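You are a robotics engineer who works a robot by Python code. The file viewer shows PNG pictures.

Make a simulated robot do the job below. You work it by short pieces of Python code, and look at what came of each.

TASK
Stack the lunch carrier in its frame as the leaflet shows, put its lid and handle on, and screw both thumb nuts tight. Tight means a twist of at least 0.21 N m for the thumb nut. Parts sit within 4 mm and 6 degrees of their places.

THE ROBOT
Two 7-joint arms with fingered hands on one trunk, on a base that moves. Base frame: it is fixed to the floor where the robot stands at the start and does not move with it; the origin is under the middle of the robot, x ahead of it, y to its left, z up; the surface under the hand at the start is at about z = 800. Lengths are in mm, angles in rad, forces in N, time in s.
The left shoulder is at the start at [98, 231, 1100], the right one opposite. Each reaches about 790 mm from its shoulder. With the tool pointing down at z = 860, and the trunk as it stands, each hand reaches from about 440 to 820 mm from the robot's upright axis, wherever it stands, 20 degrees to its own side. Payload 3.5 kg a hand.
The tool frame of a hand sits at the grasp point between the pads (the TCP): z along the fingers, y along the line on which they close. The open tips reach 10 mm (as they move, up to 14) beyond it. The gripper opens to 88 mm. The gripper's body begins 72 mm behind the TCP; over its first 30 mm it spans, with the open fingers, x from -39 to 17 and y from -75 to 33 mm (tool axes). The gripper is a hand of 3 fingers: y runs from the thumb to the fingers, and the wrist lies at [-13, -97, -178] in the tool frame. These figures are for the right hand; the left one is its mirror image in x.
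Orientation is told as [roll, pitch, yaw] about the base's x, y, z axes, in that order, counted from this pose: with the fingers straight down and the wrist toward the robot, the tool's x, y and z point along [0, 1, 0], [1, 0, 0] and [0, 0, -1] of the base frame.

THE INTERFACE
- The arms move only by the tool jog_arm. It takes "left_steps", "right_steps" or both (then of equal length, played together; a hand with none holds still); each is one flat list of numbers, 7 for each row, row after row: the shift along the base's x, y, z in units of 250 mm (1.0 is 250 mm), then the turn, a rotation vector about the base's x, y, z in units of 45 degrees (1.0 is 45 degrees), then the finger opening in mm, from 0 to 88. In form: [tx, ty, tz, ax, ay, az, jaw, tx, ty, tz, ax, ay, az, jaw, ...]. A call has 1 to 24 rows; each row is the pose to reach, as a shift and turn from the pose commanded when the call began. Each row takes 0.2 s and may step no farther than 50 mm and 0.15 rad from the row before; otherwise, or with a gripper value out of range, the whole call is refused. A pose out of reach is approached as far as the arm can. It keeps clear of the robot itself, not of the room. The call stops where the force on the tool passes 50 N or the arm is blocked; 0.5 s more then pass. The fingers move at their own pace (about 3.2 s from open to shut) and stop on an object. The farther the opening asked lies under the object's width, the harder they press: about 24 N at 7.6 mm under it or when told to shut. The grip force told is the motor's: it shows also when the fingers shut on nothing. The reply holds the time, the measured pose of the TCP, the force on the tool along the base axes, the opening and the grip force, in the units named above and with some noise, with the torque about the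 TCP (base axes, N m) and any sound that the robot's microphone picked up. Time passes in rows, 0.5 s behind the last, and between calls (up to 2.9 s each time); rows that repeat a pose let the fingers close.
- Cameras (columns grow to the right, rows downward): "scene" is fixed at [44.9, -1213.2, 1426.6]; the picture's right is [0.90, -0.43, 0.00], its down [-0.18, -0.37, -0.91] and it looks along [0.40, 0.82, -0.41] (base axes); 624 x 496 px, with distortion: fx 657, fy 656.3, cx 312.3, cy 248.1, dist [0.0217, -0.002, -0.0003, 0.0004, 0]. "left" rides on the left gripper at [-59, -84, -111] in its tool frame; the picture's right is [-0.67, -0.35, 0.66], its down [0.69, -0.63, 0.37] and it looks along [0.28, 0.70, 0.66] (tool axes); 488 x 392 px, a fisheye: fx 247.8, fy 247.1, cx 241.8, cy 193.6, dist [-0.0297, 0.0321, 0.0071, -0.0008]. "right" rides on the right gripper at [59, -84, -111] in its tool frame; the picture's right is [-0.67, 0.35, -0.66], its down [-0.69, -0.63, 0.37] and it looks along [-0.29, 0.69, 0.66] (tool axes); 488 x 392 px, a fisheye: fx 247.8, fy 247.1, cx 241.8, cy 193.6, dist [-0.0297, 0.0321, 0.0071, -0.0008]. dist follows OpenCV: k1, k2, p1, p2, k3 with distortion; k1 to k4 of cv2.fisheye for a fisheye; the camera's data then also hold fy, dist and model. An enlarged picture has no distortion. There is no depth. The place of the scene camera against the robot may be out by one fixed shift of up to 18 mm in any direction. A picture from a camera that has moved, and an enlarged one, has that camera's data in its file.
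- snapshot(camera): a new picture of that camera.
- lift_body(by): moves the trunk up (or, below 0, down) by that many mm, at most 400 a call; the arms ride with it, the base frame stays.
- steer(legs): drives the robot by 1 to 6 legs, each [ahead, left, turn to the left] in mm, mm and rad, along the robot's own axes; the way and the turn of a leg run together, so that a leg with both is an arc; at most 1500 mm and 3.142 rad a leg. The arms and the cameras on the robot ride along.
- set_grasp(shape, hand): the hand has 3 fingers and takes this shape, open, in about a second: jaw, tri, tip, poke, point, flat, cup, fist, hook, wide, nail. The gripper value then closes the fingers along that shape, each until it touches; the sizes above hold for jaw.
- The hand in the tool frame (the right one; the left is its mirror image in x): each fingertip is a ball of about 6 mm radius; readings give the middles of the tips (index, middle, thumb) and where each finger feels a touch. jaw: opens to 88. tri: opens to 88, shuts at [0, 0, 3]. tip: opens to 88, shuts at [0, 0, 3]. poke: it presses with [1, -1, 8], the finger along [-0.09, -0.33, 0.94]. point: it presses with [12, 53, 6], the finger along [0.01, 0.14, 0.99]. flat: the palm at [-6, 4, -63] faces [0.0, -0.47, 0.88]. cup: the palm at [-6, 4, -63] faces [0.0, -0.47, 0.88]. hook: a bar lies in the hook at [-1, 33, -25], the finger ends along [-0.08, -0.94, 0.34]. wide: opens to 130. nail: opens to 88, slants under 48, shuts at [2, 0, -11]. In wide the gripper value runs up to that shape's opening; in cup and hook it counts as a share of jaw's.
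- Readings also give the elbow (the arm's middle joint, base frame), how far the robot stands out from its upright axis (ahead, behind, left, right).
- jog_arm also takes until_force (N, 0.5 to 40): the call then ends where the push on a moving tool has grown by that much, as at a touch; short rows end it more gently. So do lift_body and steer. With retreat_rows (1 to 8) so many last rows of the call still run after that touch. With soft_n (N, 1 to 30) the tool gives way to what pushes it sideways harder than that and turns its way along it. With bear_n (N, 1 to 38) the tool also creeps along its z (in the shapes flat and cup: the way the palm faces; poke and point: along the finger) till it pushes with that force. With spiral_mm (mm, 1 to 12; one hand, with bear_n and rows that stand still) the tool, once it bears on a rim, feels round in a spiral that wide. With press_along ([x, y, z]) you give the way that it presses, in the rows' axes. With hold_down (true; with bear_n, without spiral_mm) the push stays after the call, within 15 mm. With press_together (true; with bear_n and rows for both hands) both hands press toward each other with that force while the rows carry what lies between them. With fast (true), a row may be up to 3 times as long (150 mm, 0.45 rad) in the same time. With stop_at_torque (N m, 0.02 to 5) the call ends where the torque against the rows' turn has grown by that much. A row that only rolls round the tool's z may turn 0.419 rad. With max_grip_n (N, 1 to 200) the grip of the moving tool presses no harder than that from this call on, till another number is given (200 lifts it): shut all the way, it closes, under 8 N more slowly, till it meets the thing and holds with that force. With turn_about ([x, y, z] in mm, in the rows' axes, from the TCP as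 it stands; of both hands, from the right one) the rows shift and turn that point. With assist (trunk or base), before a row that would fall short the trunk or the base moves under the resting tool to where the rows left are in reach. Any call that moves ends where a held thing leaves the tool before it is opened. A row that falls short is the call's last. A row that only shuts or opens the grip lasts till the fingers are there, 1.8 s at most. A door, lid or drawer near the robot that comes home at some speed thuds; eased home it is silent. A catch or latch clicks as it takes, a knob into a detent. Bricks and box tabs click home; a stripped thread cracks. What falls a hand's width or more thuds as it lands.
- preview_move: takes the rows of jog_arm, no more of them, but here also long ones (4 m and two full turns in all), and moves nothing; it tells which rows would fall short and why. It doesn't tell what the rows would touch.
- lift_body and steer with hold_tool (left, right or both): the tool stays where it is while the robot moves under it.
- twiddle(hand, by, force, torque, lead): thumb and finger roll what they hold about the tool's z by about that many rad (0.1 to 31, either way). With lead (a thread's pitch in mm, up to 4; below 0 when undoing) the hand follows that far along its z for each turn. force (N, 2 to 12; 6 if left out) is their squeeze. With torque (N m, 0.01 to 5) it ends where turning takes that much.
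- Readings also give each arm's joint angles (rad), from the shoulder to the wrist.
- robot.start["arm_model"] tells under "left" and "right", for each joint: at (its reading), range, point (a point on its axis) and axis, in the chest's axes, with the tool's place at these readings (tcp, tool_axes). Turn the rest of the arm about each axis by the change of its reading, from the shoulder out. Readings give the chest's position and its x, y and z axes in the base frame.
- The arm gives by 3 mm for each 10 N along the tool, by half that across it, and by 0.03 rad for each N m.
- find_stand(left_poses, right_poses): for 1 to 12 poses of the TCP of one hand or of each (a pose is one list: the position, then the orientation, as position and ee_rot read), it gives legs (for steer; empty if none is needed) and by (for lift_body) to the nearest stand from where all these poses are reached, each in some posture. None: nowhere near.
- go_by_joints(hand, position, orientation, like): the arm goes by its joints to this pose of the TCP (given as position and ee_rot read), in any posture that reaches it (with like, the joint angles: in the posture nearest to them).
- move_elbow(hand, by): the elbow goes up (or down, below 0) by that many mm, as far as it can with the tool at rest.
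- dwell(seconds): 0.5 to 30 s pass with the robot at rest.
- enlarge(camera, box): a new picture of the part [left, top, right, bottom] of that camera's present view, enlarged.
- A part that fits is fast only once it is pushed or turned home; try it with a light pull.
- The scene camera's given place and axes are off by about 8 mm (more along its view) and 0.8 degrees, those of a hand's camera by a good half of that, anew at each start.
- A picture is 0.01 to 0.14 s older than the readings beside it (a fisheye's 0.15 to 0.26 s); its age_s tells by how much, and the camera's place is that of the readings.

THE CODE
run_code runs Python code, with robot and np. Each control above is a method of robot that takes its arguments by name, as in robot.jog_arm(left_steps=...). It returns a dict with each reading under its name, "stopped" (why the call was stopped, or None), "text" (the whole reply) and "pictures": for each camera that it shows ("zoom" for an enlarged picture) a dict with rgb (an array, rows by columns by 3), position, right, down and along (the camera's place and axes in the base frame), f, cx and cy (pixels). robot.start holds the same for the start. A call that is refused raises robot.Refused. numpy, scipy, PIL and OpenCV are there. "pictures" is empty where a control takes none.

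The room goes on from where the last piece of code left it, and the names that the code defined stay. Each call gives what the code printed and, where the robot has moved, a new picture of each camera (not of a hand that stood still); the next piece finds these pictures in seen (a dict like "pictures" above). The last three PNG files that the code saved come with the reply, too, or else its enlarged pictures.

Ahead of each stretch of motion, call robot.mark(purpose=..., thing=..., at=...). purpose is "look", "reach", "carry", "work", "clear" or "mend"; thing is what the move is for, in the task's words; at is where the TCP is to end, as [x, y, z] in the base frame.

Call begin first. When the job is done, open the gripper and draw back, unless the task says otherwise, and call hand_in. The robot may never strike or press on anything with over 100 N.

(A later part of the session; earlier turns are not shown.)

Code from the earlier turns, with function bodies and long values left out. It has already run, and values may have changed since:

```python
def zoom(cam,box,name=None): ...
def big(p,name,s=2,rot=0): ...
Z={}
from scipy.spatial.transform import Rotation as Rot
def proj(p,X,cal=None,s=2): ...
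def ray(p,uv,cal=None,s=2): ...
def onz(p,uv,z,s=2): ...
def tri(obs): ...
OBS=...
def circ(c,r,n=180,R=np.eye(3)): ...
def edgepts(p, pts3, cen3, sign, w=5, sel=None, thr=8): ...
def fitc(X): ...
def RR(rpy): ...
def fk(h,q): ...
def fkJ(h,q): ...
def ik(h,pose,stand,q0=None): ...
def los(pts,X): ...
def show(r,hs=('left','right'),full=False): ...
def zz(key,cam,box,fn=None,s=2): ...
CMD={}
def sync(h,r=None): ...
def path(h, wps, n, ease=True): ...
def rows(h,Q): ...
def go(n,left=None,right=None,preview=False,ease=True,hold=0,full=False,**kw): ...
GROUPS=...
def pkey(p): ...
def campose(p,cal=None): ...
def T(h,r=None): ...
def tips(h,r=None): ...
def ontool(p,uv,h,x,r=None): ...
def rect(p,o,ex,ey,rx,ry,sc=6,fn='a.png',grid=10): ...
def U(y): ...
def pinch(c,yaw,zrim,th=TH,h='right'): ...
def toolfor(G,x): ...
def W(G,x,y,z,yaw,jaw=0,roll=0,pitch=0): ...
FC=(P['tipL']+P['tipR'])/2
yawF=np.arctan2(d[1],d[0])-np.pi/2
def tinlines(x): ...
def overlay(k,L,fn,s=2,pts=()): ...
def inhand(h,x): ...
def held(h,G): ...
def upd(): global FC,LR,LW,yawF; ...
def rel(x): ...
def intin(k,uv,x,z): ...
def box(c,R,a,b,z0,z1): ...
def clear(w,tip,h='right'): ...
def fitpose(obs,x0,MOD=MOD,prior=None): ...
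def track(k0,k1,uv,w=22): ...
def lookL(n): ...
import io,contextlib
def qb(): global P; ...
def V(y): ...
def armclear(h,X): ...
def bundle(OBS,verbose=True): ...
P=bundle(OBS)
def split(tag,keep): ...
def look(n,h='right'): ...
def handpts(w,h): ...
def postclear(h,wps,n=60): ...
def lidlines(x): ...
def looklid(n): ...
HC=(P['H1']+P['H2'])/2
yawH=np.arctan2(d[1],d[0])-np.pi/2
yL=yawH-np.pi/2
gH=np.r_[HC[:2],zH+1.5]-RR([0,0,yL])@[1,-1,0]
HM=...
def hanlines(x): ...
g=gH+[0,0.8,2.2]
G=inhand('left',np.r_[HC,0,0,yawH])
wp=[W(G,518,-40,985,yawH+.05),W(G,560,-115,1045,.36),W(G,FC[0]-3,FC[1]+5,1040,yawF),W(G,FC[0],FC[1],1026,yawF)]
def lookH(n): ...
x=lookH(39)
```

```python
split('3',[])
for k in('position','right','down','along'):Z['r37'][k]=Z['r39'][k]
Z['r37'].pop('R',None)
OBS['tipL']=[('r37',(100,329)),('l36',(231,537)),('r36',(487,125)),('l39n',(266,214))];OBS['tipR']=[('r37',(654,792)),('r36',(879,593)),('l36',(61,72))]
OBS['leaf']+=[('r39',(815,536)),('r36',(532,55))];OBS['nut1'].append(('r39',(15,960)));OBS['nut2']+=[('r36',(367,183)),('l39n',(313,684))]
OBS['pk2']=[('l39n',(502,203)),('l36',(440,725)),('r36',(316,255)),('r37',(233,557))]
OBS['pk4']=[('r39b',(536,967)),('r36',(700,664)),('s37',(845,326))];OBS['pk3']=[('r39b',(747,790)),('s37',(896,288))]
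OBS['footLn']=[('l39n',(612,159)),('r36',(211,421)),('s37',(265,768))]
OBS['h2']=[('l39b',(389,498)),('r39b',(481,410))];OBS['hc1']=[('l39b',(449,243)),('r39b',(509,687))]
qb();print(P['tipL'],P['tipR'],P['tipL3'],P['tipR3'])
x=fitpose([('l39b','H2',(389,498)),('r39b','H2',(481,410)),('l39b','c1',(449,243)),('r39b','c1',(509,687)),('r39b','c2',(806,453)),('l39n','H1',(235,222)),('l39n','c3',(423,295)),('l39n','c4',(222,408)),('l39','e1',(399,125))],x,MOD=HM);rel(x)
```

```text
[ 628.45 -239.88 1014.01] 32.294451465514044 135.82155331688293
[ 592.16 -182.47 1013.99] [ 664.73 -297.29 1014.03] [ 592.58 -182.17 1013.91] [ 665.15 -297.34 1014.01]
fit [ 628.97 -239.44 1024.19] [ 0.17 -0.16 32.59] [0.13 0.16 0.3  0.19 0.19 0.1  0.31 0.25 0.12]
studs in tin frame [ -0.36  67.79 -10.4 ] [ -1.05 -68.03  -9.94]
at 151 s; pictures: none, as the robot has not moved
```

```python
G=inhand('left',x)
r=go(8,left=[W(G,FC[0],FC[1],1020,yawF),W(G,FC[0],FC[1],998,yawF)],until_force=3.5,ease=False)
print(held('left',G));x=lookH(40)
```

```text
t 153.3 stopped: stopped in row 8 (left hand): the force on the tool changed by as much as was asked; the commanded pose now lies on the row's line, as far along as the tool got
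left [628.2, -239.8, 1060.1] [-0.003, -0.003, -1.007] F [0.7, -1.0, 1.3] T [-0.01, 0.0, 0.01] gap 13.3 grip 13.5 tips [[-3.9, 10.5, 2.8], [8.6, 11.1, 1.4], [0.1, -13.6, 2.7]] elbow [428.4, 72.6, 1144.9] q [1.969, 0.188, -0.942, 1.237, 1.986, -1.499, 0.497]
left_touch : [[-3.7, 8.1, 4.5], [8.4, 6.9, 3.0], [-0.5, -10.1, 2.9]]
left joints allow a turn about the tool's z of : [0.524, -1.047]
stopped in row 8 (left hand) : the force on the tool changed by as much as was asked; the commanded pose now lies on the row's line, as far along as the tool got
[ 628.85 -239.44 1002.33    0.      0.      0.57]
at 153 s; pictures: scene, left, a.png, b.png, c.png
```

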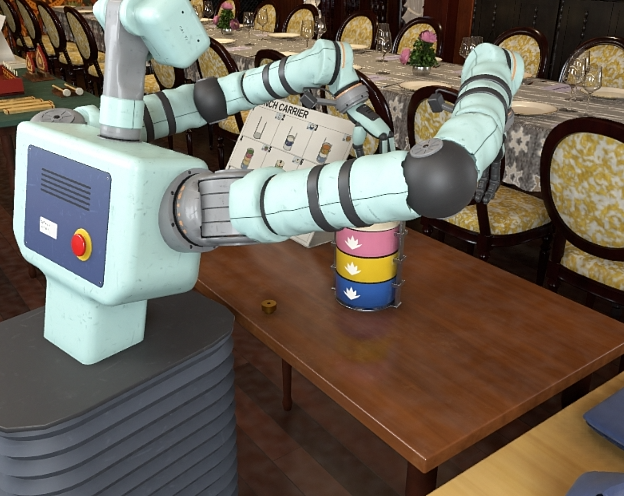

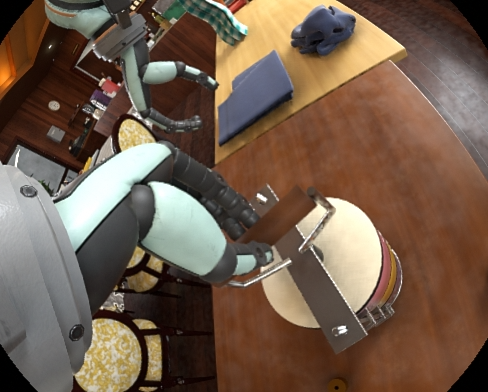

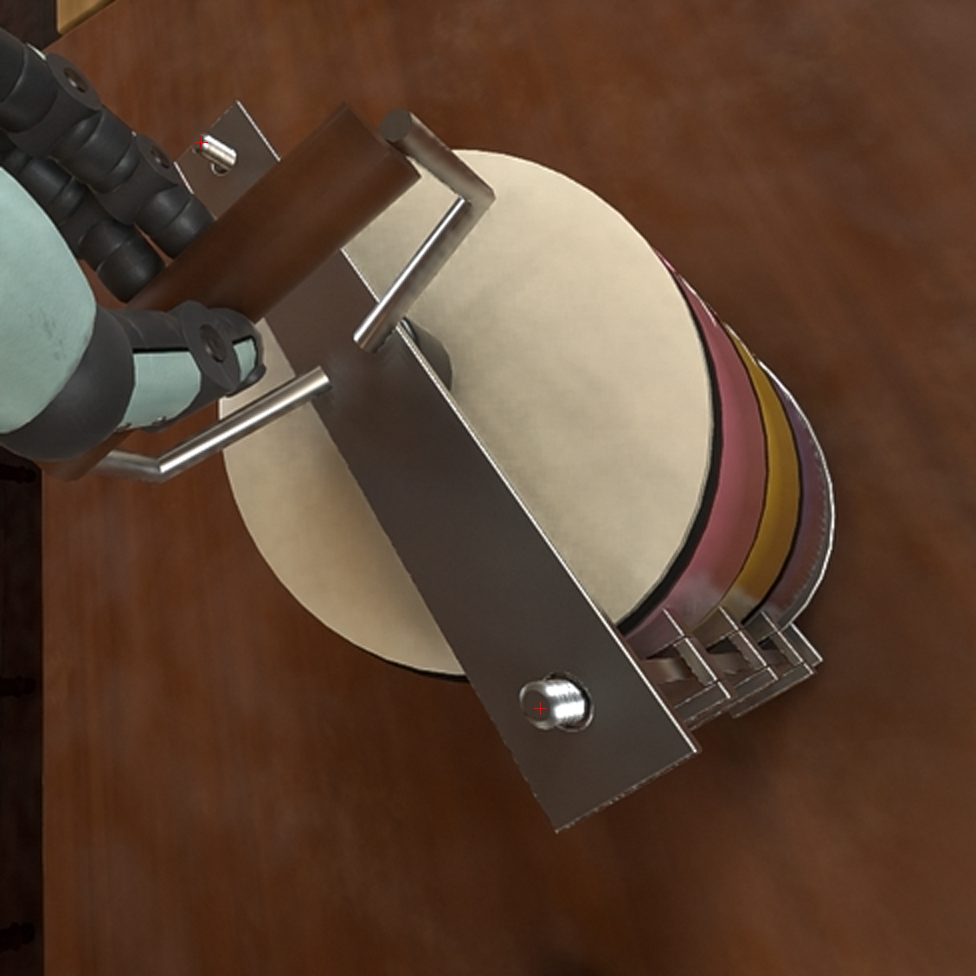

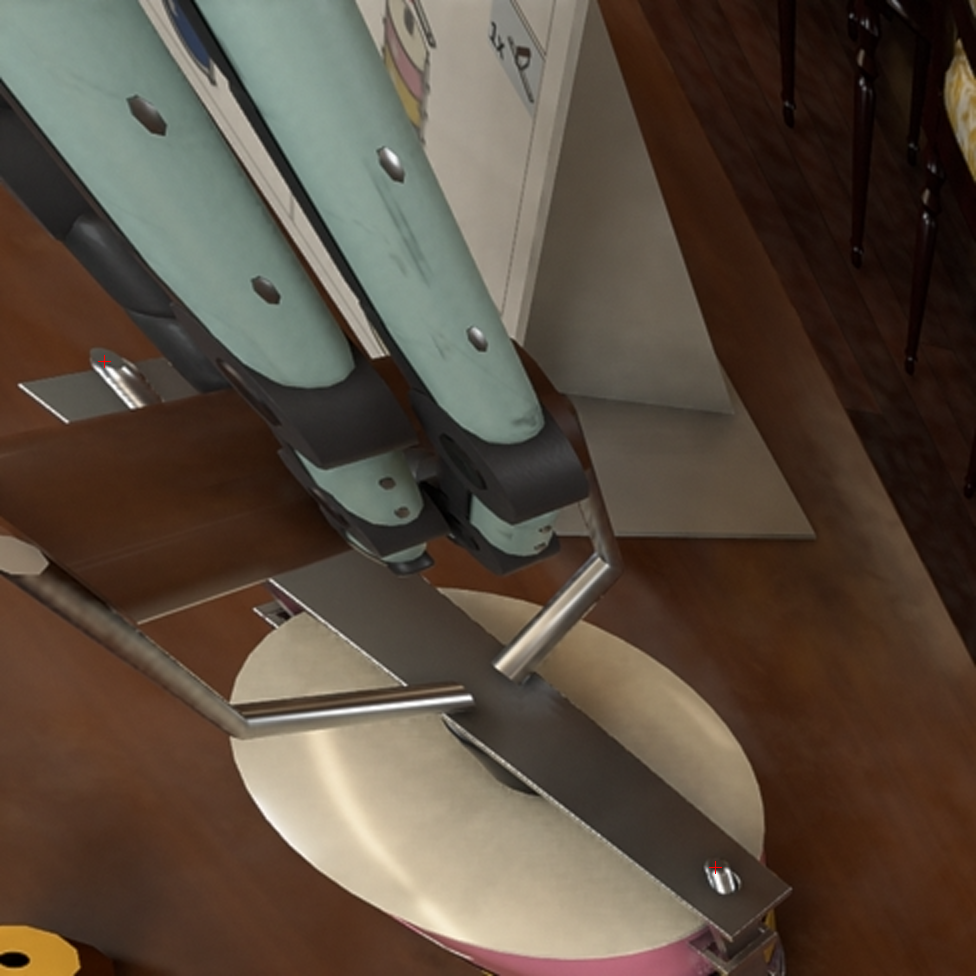

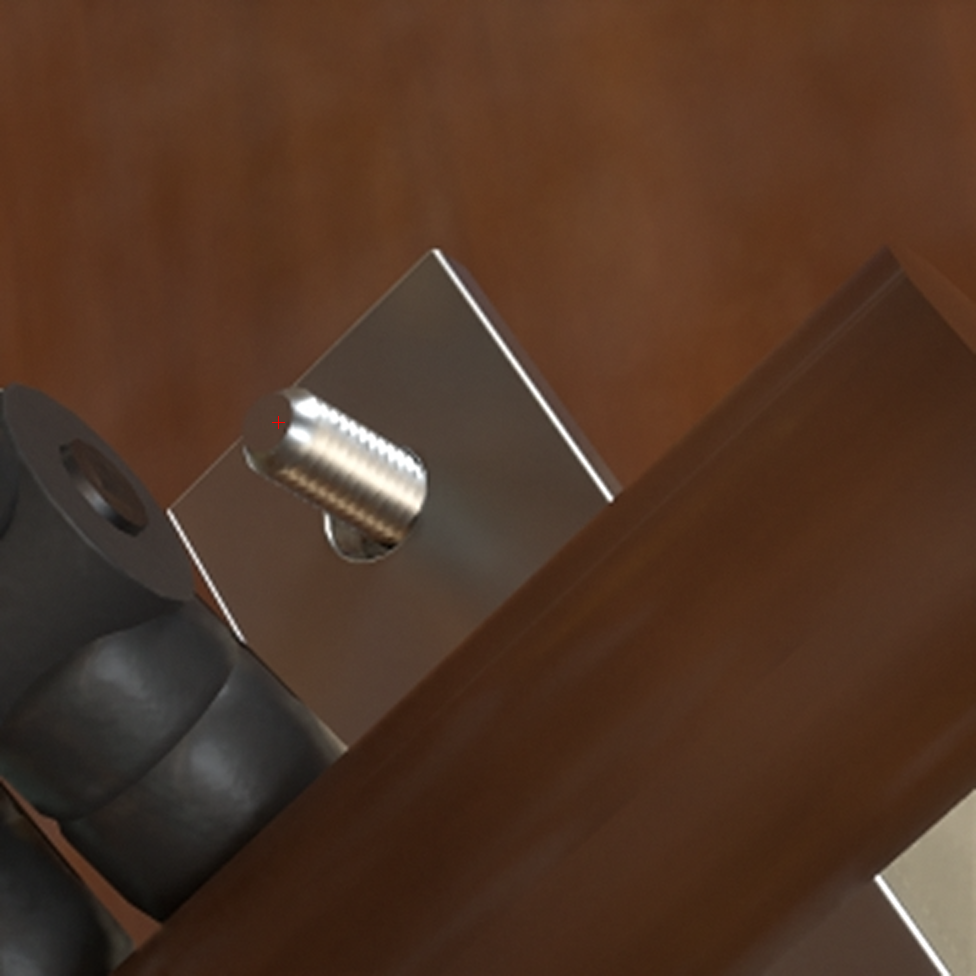

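```python
p=CMD['left'][0].copy();a=CMD['left'][1].copy()
robot.mark(purpose='clear',thing='handle',at=[628,-238,1090])
r=go(1,left=[[*p,*a,38]],hold=3,ease=False)
N2=P['nut2'].copy();yN=-0.35;print(N2)
robot.mark(purpose='reach',thing='thumb nut',at=[float(N2[0]),float(N2[1]),817])
wl=[[p[0],p[1]+2,1088,*a,38],[630,-150,1085,0,0,-.75,44],[N2[0]-6,N2[1],980,0,0,yN-.05,46],[N2[0],N2[1],865,0,0,yN,46]]
c=postclear('left',wl);print(c);assert c>25
go(20,left=wl+[[N2[0],N2[1],817,0,0,yN,46]],preview=True)
```

```text
t 155.5 stopped: None
left [628.0, -239.6, 1059.6] [-0.005, -0.001, -1.016] F [-0.2, 0.3, 0.0] T [0.0, 0.0, -0.02] gap 36.7 grip 0.0 tips [[-4.8, 24.5, 4.1], [8.8, 25.7, 2.9], [-0.2, -26.6, 3.1]] elbow [428.4, 72.6, 1144.9] q [1.967, 0.187, -0.939, 1.234, 1.991, -1.501, 0.487]
left_mean force : [0.12, 0.09, 0.46]
right_mean force : [0.06, 0.26, -0.07]
left joints allow a turn about the tool's z of : [0.524, -1.047]
[656.36 -78.48 819.58]
61.89443672570382
every row is in reach
left fingertips at the last pose, as now bent (base frame): [[678.0, -92.0, 812.0], [683.0, -79.0, 813.0], [632.0, -69.0, 813.0]]
at 156 s; pictures: scene, left
```

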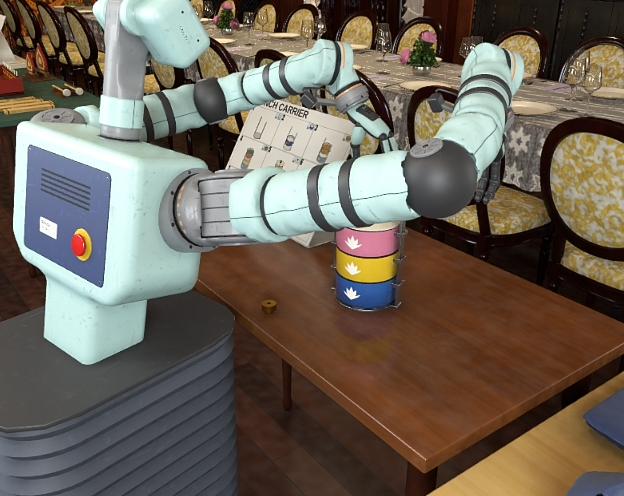

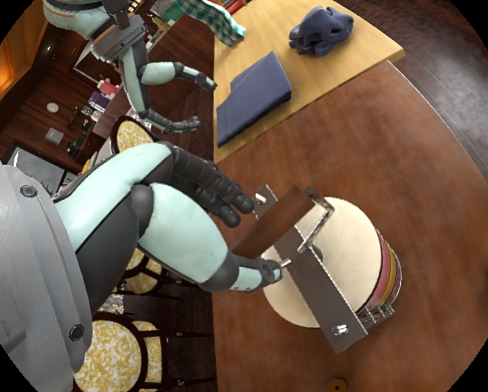

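```python
wl[-1][2]=900
r=go(18,left=wl)
r=robot.set_grasp(shape='tip',hand='left');show(r,['left']);CMD['left'][2]=44
r=go(10,left=[[N2[0],N2[1],842,0,0,yN,44]],hold=1)
def nutlines(x):
    R=Rot.from_euler('xyz',x[3:]).as_matrix();return [circ(x[:3]+R@[0,0,z],rr,60,R) for z,rr in((0,14),(0,3.1),(-12,14))]
zz('l41','left',[200,160,330,290]);overlay('l41',nutlines(np.r_[N2,0,0,0]),'a.png',pts=tips('left'))
zz('r41','right',[0,10,130,140]);overlay('r41',[],'b.png',pts=[P['tipL'],P['tipR']])
```

```text
t 159.5 stopped: None
left [657.5, -78.1, 899.6] [-0.004, -0.004, -0.363] F [-0.4, -0.1, -0.4] T [-0.02, 0.0, 0.02] gap 44.9 grip 0.1 tips [[-4.7, 28.1, 3.8], [9.5, 29.3, 2.6], [0.4, -28.4, 3.6]] elbow [391.1, 194.2, 1061.6] q [1.625, 0.532, -1.182, 1.642, 1.431, -1.33, 1.108]
left joints allow a turn about the tool's z of : [1.745, -1.571]
t 160.4 stopped: None
left [657.4, -78.1, 900.1] [-0.004, -0.004, -0.363] F [0.4, -0.5, 0.5] T [-0.01, -0.01, -0.01] gap 75.6 grip 0.0 tips [[-1.0, 48.4, 2.0], [8.5, -3.1, -35.8], [0.2, -49.0, 1.8]] elbow [391.1, 194.2, 1061.6] q [1.625, 0.534, -1.182, 1.642, 1.431, -1.33, 1.108]
t 162.8 stopped: None
left [658.1, -78.8, 841.0] [-0.002, -0.002, -0.355] F [0.2, -0.5, -0.6] T [0.02, 0.0, 0.0] gap 42.4 grip 0.1 tips [[-0.2, 27.7, 3.2], [8.4, -3.0, -40.5], [0.1, -28.5, 2.6]] elbow [385.5, 192.1, 1025.2] q [1.52, 0.492, -1.227, 1.607, 1.285, -1.25, 1.091]
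left joints allow a turn about the tool's z of : [1.745, -1.571]
at 163 s; pictures: scene, left, a.png, b.png
```

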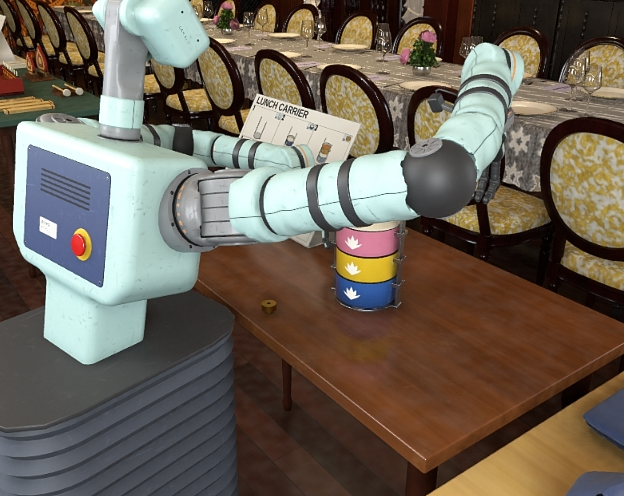

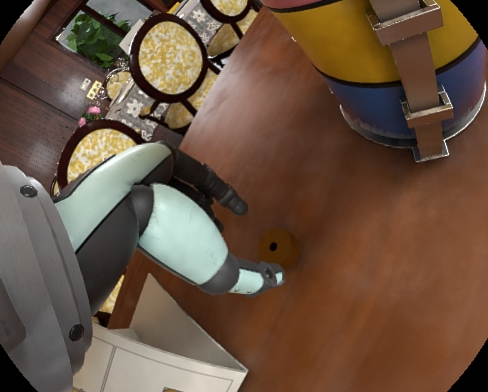

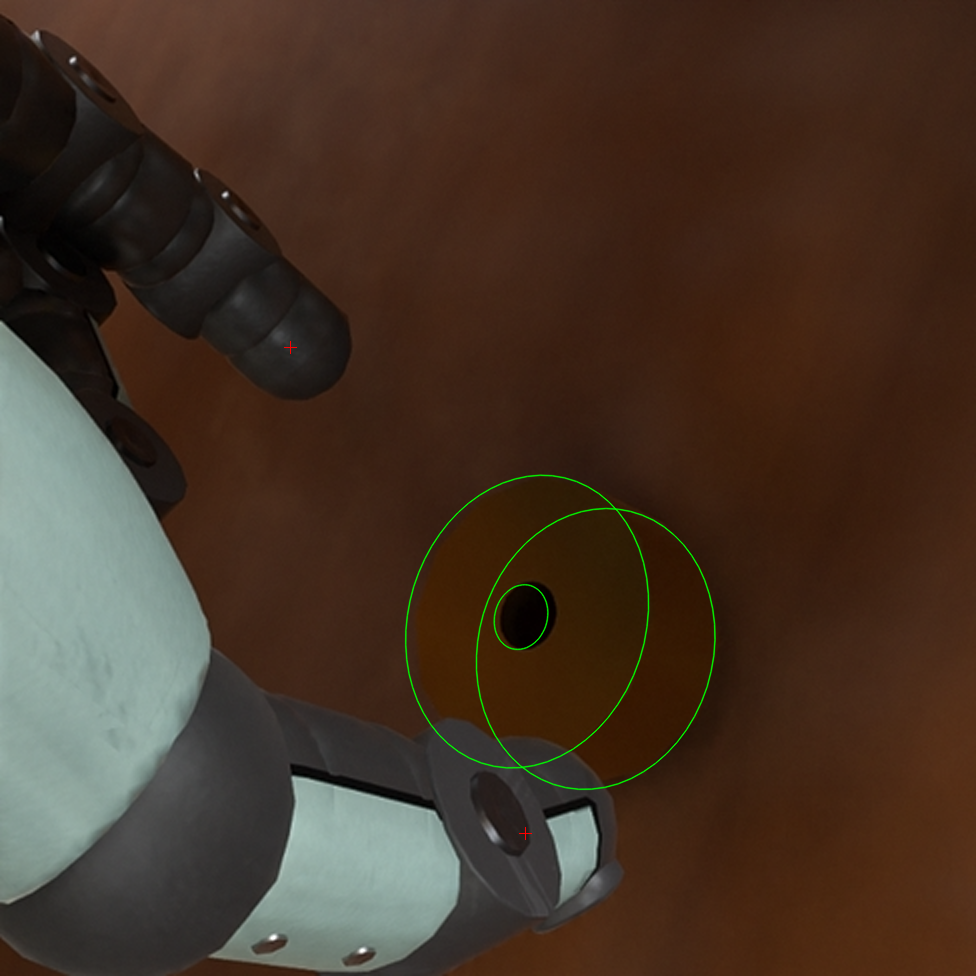

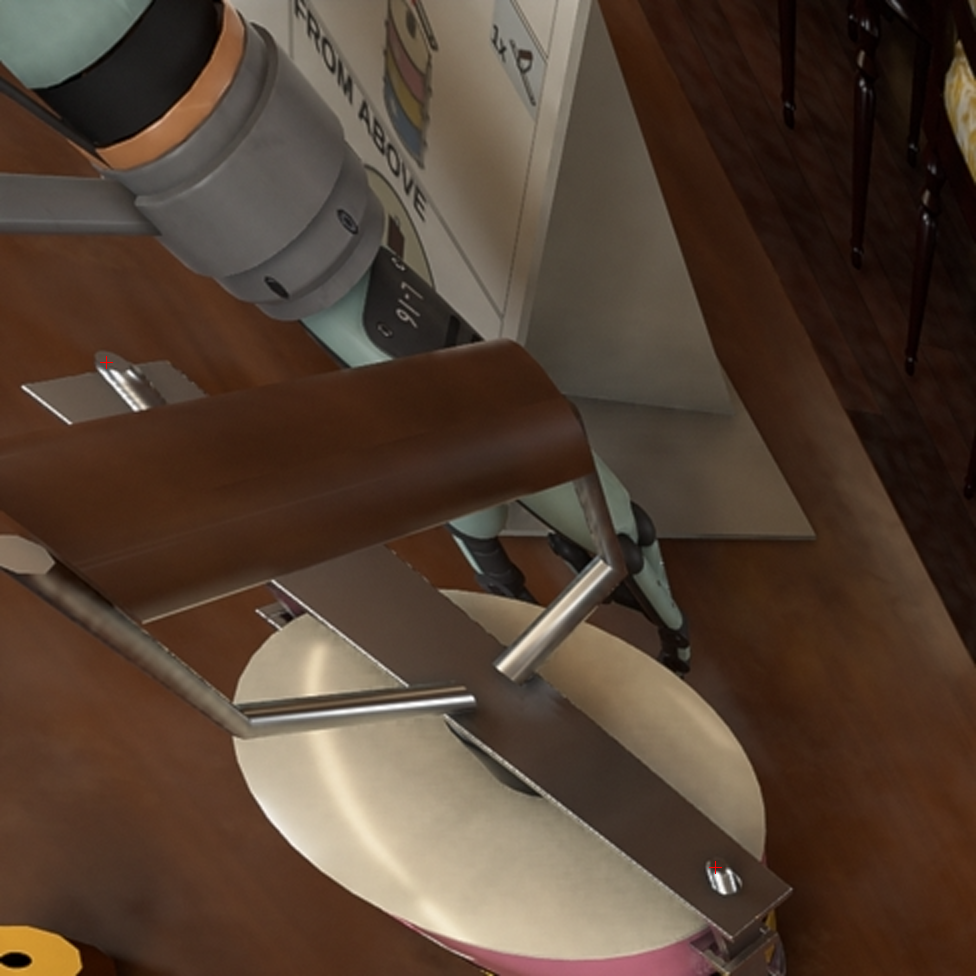

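```python
g=np.r_[N2[0]-1.2,N2[1]-.1,817.2]
r=go(5,left=[[*g,0,0,yN,40]])
zz('l42a','left',[200,160,330,290])
r=go(1,left=[[*g,0,0,yN,0]],hold=1,max_grip_n=8)
G=inhand('left',np.r_[N2,0,0,yN])
robot.mark(purpose='carry',thing='thumb nut',at=[592,-182,1028])
r=go(6,left=[[g[0],g[1],g[2]+40,0,0,yN,0]],hold=2)
def gam(k):
    Z[k]['rgb']=np.uint8(255*(np.float32(Z[k]['rgb'])/255)**.6)
zz('l42','left',[200,160,330,290]);x=held('left',G);gam('l42');gam('l42a');overlay('l42',[],'b.png');overlay('l42a',[],'a.png')
```

```text
t 164.1 stopped: None
left [655.0, -78.2, 814.9] [-0.004, -0.002, -0.355] F [-0.6, 0.6, -0.4] T [0.03, -0.01, -0.04] gap 41.1 grip 0.0 tips [[0.8, 26.4, 3.1], [8.4, -3.0, -40.5], [-0.1, -27.3, 2.7]] elbow [382.5, 188.5, 1010.9] q [1.475, 0.473, -1.246, 1.59, 1.222, -1.215, 1.084]
left joints allow a turn about the tool's z of : [1.571, -1.571]
t 166.0 stopped: None
left [655.0, -78.2, 815.0] [-0.002, -0.002, -0.355] F [-0.7, -0.7, 0.1] T [-0.01, 0.04, 0.0] gap 24.2 grip 3.8 tips [[-0.7, 17.0, 3.4], [8.2, -3.8, -46.3], [0.3, -18.3, 2.4]] elbow [382.5, 188.5, 1010.9] q [1.475, 0.473, -1.244, 1.59, 1.222, -1.215, 1.084]
left_mean force : [0.18, 0.13, 0.06]
left_touch : [[1.3, 13.2, 3.4], None, [0.1, -13.7, 1.8]]
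right_mean force : [-0.07, 0.09, 0.19]
left joints allow a turn about the tool's z of : [1.571, -1.571]
t 167.8 stopped: None
left [656.1, -77.7, 856.3] [-0.002, -0.002, -0.355] F [0.7, 0.6, -0.5] T [-0.02, 0.01, 0.01] gap 23.5 grip 7.8 tips [[-0.8, 16.5, 2.8], [8.2, -2.6, -49.0], [0.6, -17.8, 2.5]] elbow [390.6, 194.3, 1034.1] q [1.543, 0.503, -1.211, 1.623, 1.321, -1.279, 1.1]
left_mean force : [-0.21, 0.26, -0.01]
left_touch : [[-0.5, 13.4, 2.4], None, [0.9, -14.5, 1.9]]
right_mean force : [-0.16, 0.13, 0.18]
left joints allow a turn about the tool's z of : [1.745, -1.571]
at 168 s; pictures: scene, left, b.png, a.png
```

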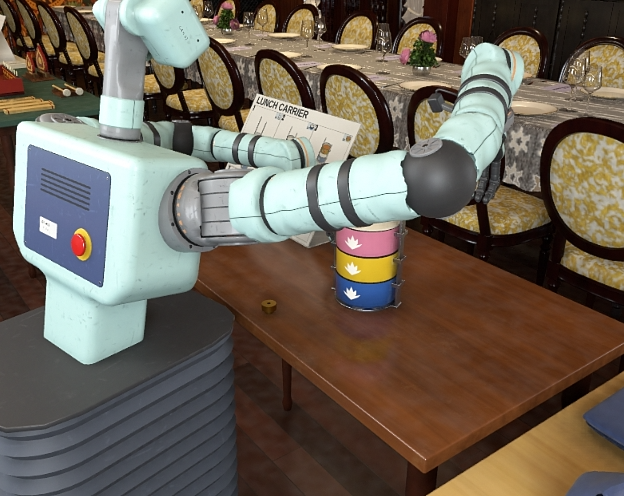

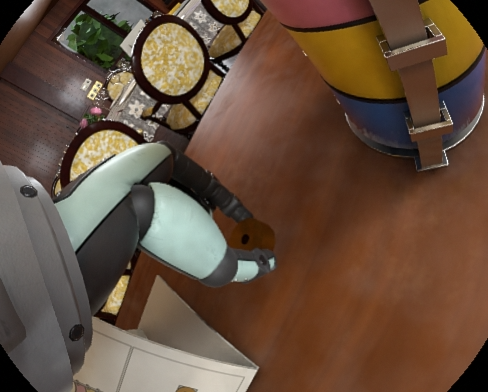

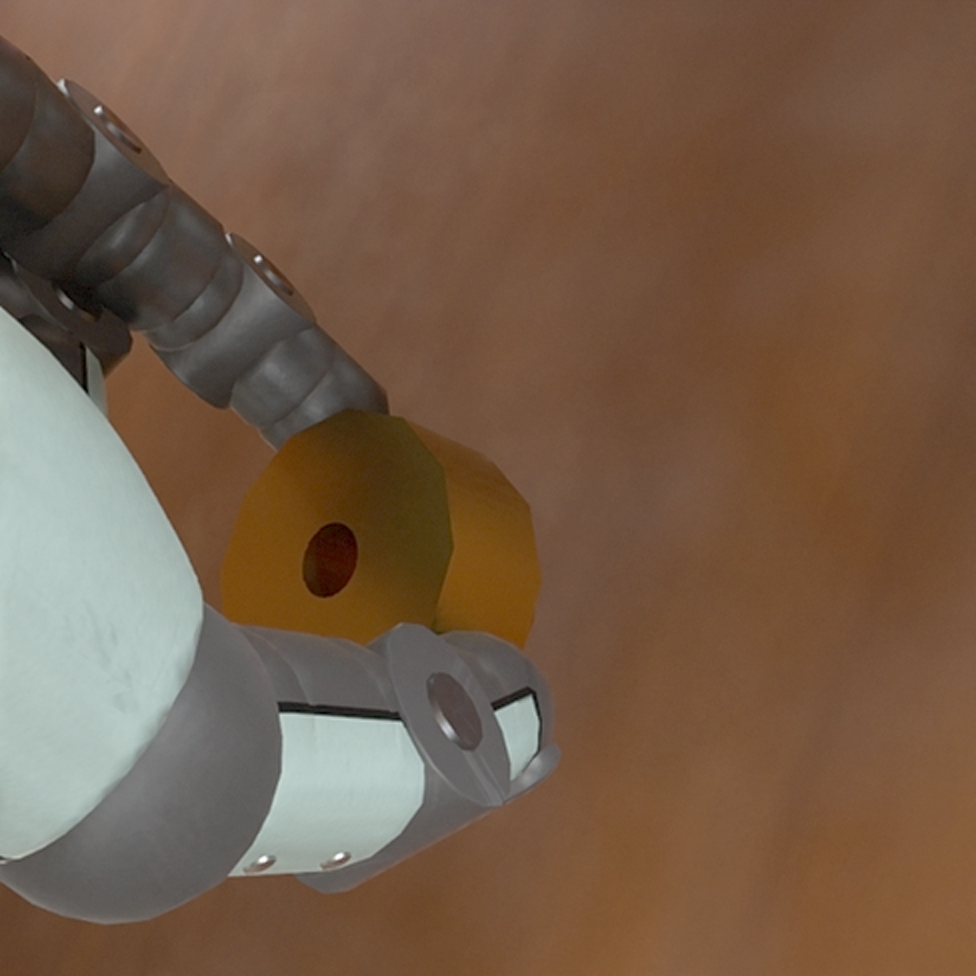

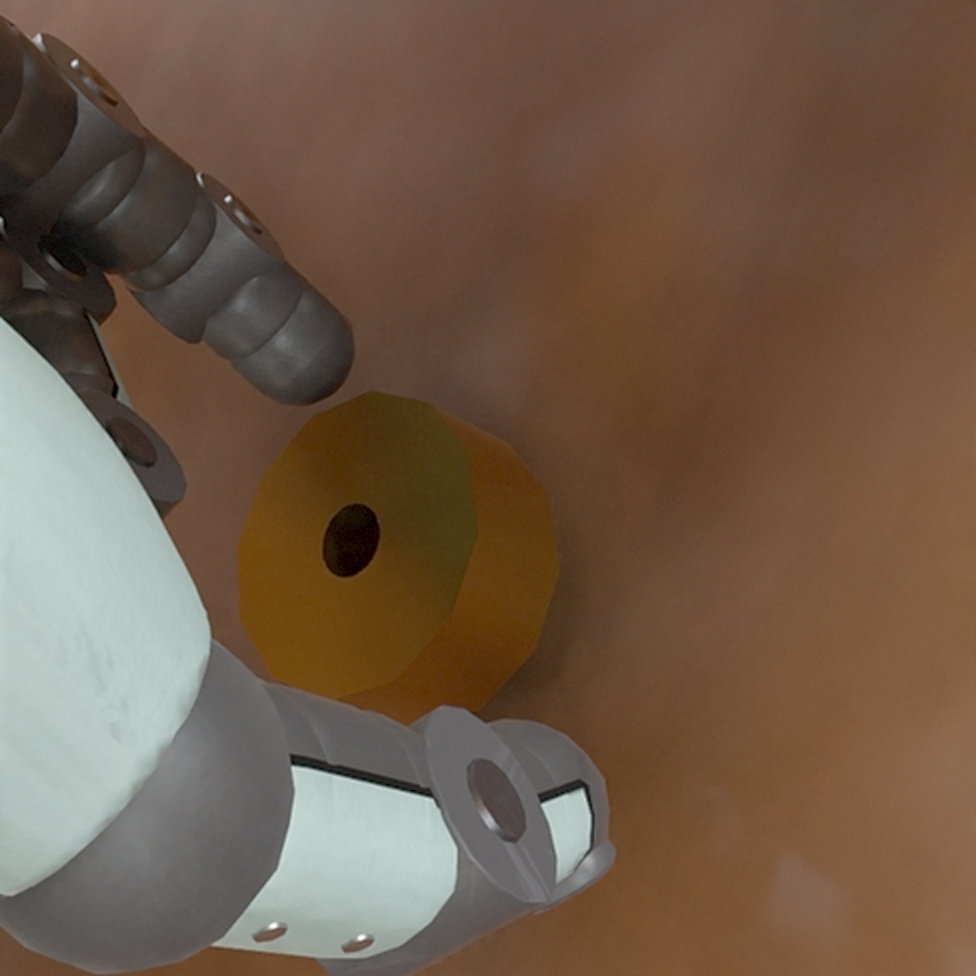

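```python
tL=P['tipL'].copy();yS=-0.05
wp=[W(G,650,-88,990,yN+.1),W(G,622,-135,1052,-.12),W(G,tL[0],tL[1],1052,yS),W(G,tL[0],tL[1],1040,yS)]
r=go(18,left=wp,hold=2)
def lookN(n,rb,t):
    zz(f'l{n}','left',[205,175,335,305]);zz(f'r{n}','right',rb);gam(f'l{n}');gam(f'r{n}')
    overlay(f'l{n}',[],'a.png',pts=[t]);overlay(f'r{n}',[],'b.png',pts=[t]);return held('left',G)
x=lookN(43,[0,0,90,90],tL)
zz('l43w','left',[200,90,440,330],'c.png');
```

```text
t 171.9 stopped: None
left [591.9, -184.3, 1036.6] [-0.001, -0.002, -0.058] F [-0.3, 0.4, -0.8] T [-0.03, 0.01, -0.01] gap 24.2 grip 4.2 tips [[-0.6, 17.3, 2.5], [7.3, -3.5, -45.9], [0.6, -17.8, 2.5]] elbow [407.1, 111.1, 1205.0] q [2.14, 0.396, -1.243, 1.7, 1.806, -1.698, 1.874]
left_mean force : [0.51, -0.23, -0.32]
left_touch : [[1.5, 14.2, 2.9], None, [0.2, -14.3, 2.3]]
right_mean force : [0.2, 0.26, 0.13]
left joints allow a turn about the tool's z of : [2.269, -0.698]
at 172 s; pictures: scene, left, a.png, b.png, c.png
```

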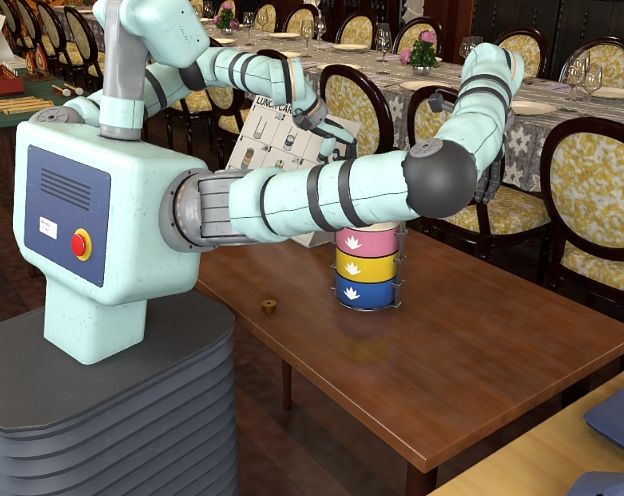

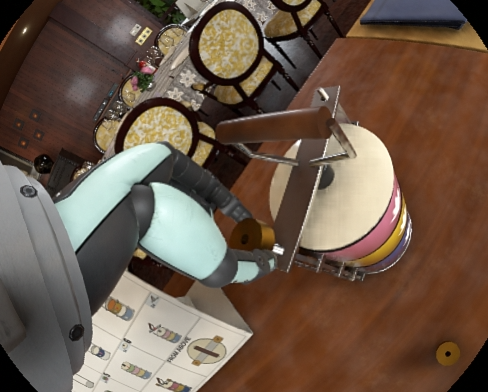

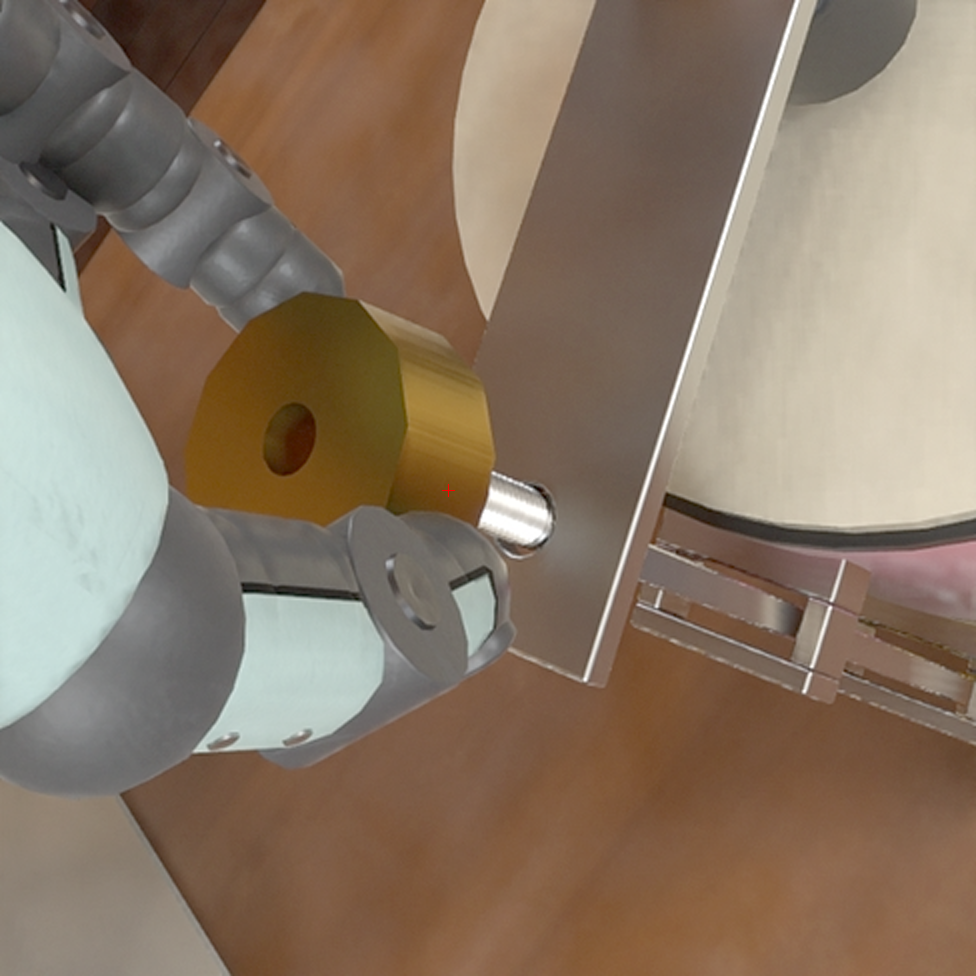

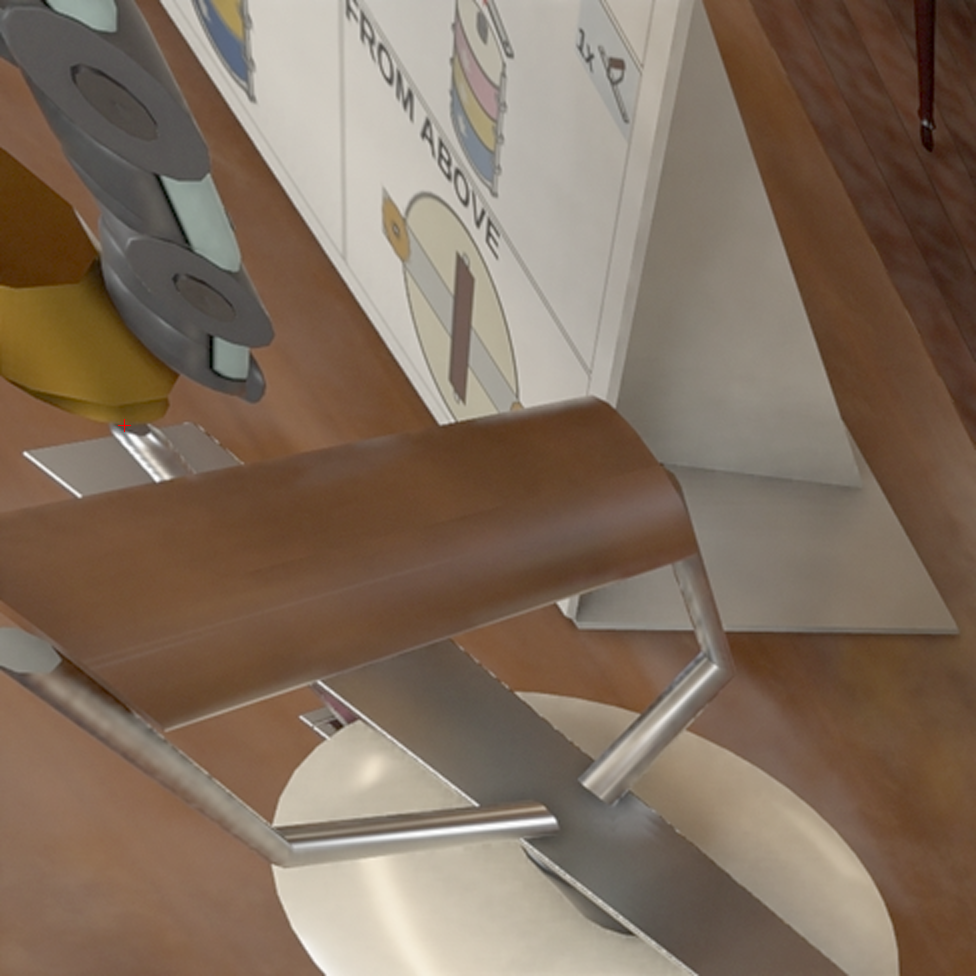

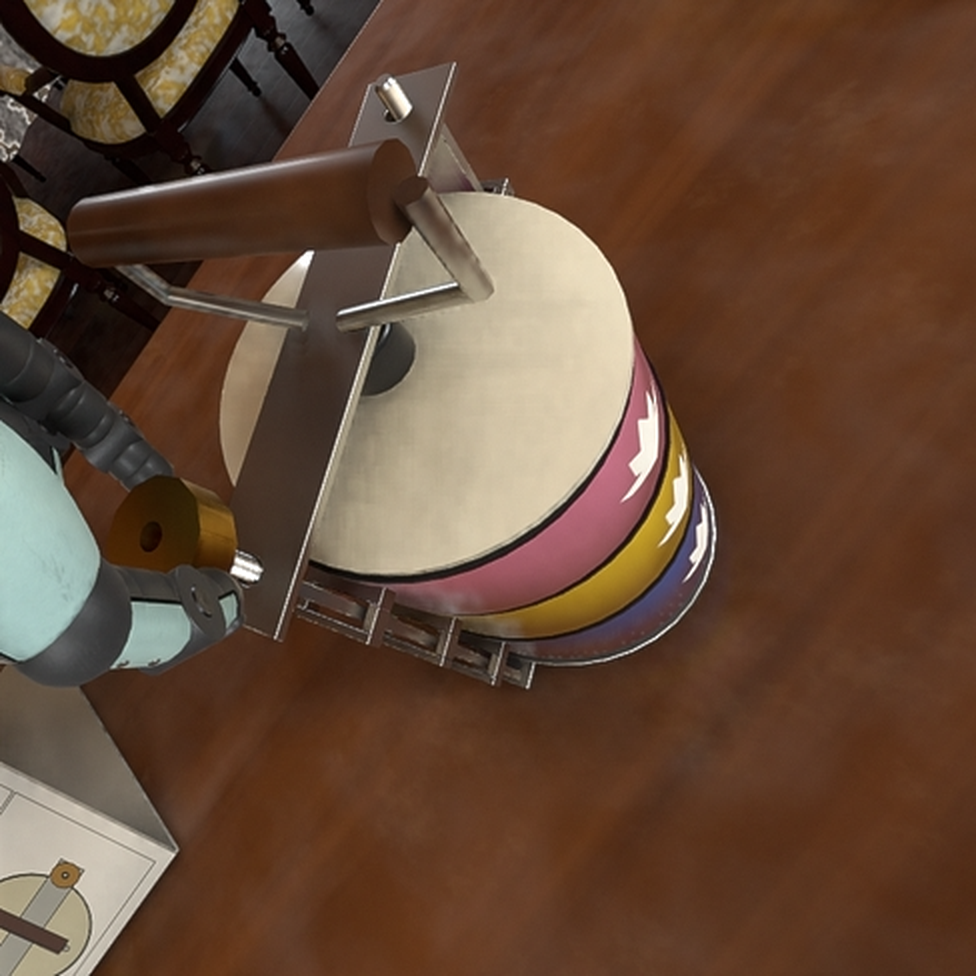

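```python
split('4',[])
OBS['tipL']=[('r41',(107,359)),('l40',(538,704))];OBS['tipR']=[('r41',(717,867)),('l40b',(268,421)),('l43w',(384,84))]
OBS['hc3']=[('r41',(21,386)),('r43',(23,453)),('l43',(588,686)),('l40',(699,750))];OBS['hc1n']=[('r41',(728,938)),('l43w',(454,62)),('l40b',(436,248))];OBS['hc2']=[('r41',(794,888)),('l40b',(167,512))]
OBS['he1']=[('r41',(22,554)),('l43w',(412,191)),('l40',(397,127))]
OBS['leaf']+=[('r41',(816,537)),('r43',(958,631))];OBS['pk2b']=[('r43',(299,717)),('r41',(255,610)),('l43',(807,697)),('l40',(730,692))];OBS['footLn']+=[('l43w',(528,689)),('l40',(823,662))]
GROUPS.append(['hc3','hc1n','hc2'])
qb();print(P['tipL'],P['tipR'],P['hc3'],P['he1'])
N1=P['nut1'];v=np.array([onz(Z['l37n'],u,N1[2]) for u in [(467,371),(516,378),(538,412),(522,477),(479,538),(414,590),(353,611),(309,600),(292,559),(305,503),(347,446),(406,396)]]);c0=v.mean(0);NR=np.linalg.norm(v-c0,axis=1).mean();print(NR)
for z in(11,12,13,14):print(z,[np.linalg.norm((onz(Z['l37n'],u,N1[2]-z)-c0)[:2]).round(2) for u in [(596,497),(581,556),(373,670),(416,684)]])
def fitnut(obs,x0,NH=13):
    best=None
    for ph in np.radians([0,10,20]):
        x=np.r_[x0[:5],ph]
        M={f'{t}{k}':[NR*np.cos(k*np.pi/6),NR*np.sin(k*np.pi/6),z] for k in range(12) for t,z in(('t',0),('b',-NH))};M['o']=[0,0,0]
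        for it in range(3):
            R=Rot.from_euler('xyz',x[3:]).as_matrix();o=[]
            for k,t,uv in obs:
                ns=[n for n in M if n[0]==t];e=[np.linalg.norm(proj(Z[k],x[:3]+R@M[n])-uv) for n in ns];o.append((k,ns[int(np.argmin(e))],uv))
            with contextlib.redirect_stdout(io.StringIO()):x=fitpose(o,x,MOD=M)
        R=Rot.from_euler('xyz',x[3:]).as_matrix();e=sum(np.linalg.norm(proj(Z[k],x[:3]+R@M[n])-uv)**2 for k,n,uv in o)
        if best is None or e<best[0]:best=(e,o,x,M)
    x=fitpose(best[1],best[2],MOD=best[3]);R=Rot.from_euler('xyz',x[3:]).as_matrix();print('axis',R[:,2]*57.3,'bottom',x[:3]-18*R[:,2]);return x
x=fitnut([('l43','o',(289,439))]+[('l43','t',u) for u in [(304,292),(358,300),(397,349),(408,425),(388,507),(245,326),(204,385),(186,461)]]+[('l43','b',u) for u in [(443,336),(483,386),(496,460)]]+[('r43','t',u) for u in [(74,207),(99,257),(81,284),(22,289)]]+[('r43','b',u) for u in [(178,377),(166,397),(117,402),(43,398)]],np.r_[tri([('l43',(289,439))]*1+[('r43',tuple(proj(Z['r43'],x[:3])))]),0,0,0])
```

```text
[ 628.25 -239.95 1013.9 ] 32.40617459657344 135.665957005806
[ 591.89 -182.68 1014.02] [ 664.6  -297.22 1013.78] [ 573.89 -179.08 1002.04] [ 590.9  -263.92 1053.67]
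14.11517684156697
11 [np.float64(14.65), np.float64(15.05), np.float64(13.96), np.float64(14.88)]
12 [np.float64(14.13), np.float64(14.0), np.float64(13.78), np.float64(14.06)]
13 [np.float64(13.72), np.float64(13.0), np.float64(13.73), np.float64(13.32)]
14 [np.float64(13.44), np.float64(12.06), np.float64(13.82), np.float64(12.68)]
fit [ 591.25 -181.76 1039.19] [-1.89  3.7  22.74] [0.3  0.3  0.24 0.36 0.26 0.31 0.21 0.11 0.27 0.68 0.59 0.65 0.38 0.69 0.27 0.21 1.28 0.57 1.17 0.42]
axis [ 2.68  3.17 57.15] bottom [ 590.4  -182.75 1021.24]
at 172 s; pictures: none, as the robot has not moved
```

```python
o43=[('l43','o',(289,439))]+[('l43','t',u) for u in [(304,292),(358,300),(397,349),(408,425),(388,507),(245,326),(204,385),(186,461)]]+[('l43','b',u) for u in [(443,336),(483,386),(496,460)]]+[('r43','t',u) for u in [(74,207),(99,257),(81,284),(22,289)]]+[('r43','b',u) for u in [(178,377),(166,397),(117,402)]]
x=fitnut(o43,x,NH=12);tL=P['tipL'].copy()
G=inhand('left',x);yn=x[5]
r=go(5,left=[W(G,tL[0],tL[1],1034.5,yn)],hold=2);print(CMD['left'])
x=lookN(44,[0,0,90,90],tL)
```

```text
fit [ 591.27 -181.77 1038.96] [-2.09  4.28 22.41] [0.32 0.22 0.08 0.26 0.18 0.32 0.49 0.39 0.12 0.25 0.27 0.26 0.09 0.47 0.14 0.21 1.44 0.08 0.9 ]
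axis [ 3.16  3.56 57.1 ] bottom [ 590.27 -182.89 1021.02]
t 173.4 stopped: None
left [592.4, -184.0, 1031.5] [0.063, -0.054, -0.062] F [-0.7, -0.3, -1.0] T [0.01, -0.03, -0.04] gap 24.2 grip 3.8 tips [[-0.6, 17.3, 2.5], [7.3, -3.5, -45.9], [0.6, -17.8, 2.5]] elbow [407.0, 101.6, 1211.8] q [2.166, 0.379, -1.278, 1.721, 1.763, -1.724, 1.911]
left_mean force : [0.01, 0.31, -0.61]
left_touch : [[1.3, 13.8, 2.9], None, [1.1, -14.4, 1.9]]
right_mean force : [-0.05, -0.51, 0.0]
left joints allow a turn about the tool's z of : [2.269, -0.524]
[array([ 591.75, -183.74, 1033.08]), array([ 0.06, -0.05, -0.05]), np.float64(0.0)]
at 173 s; pictures: scene, left, a.png, b.png
```

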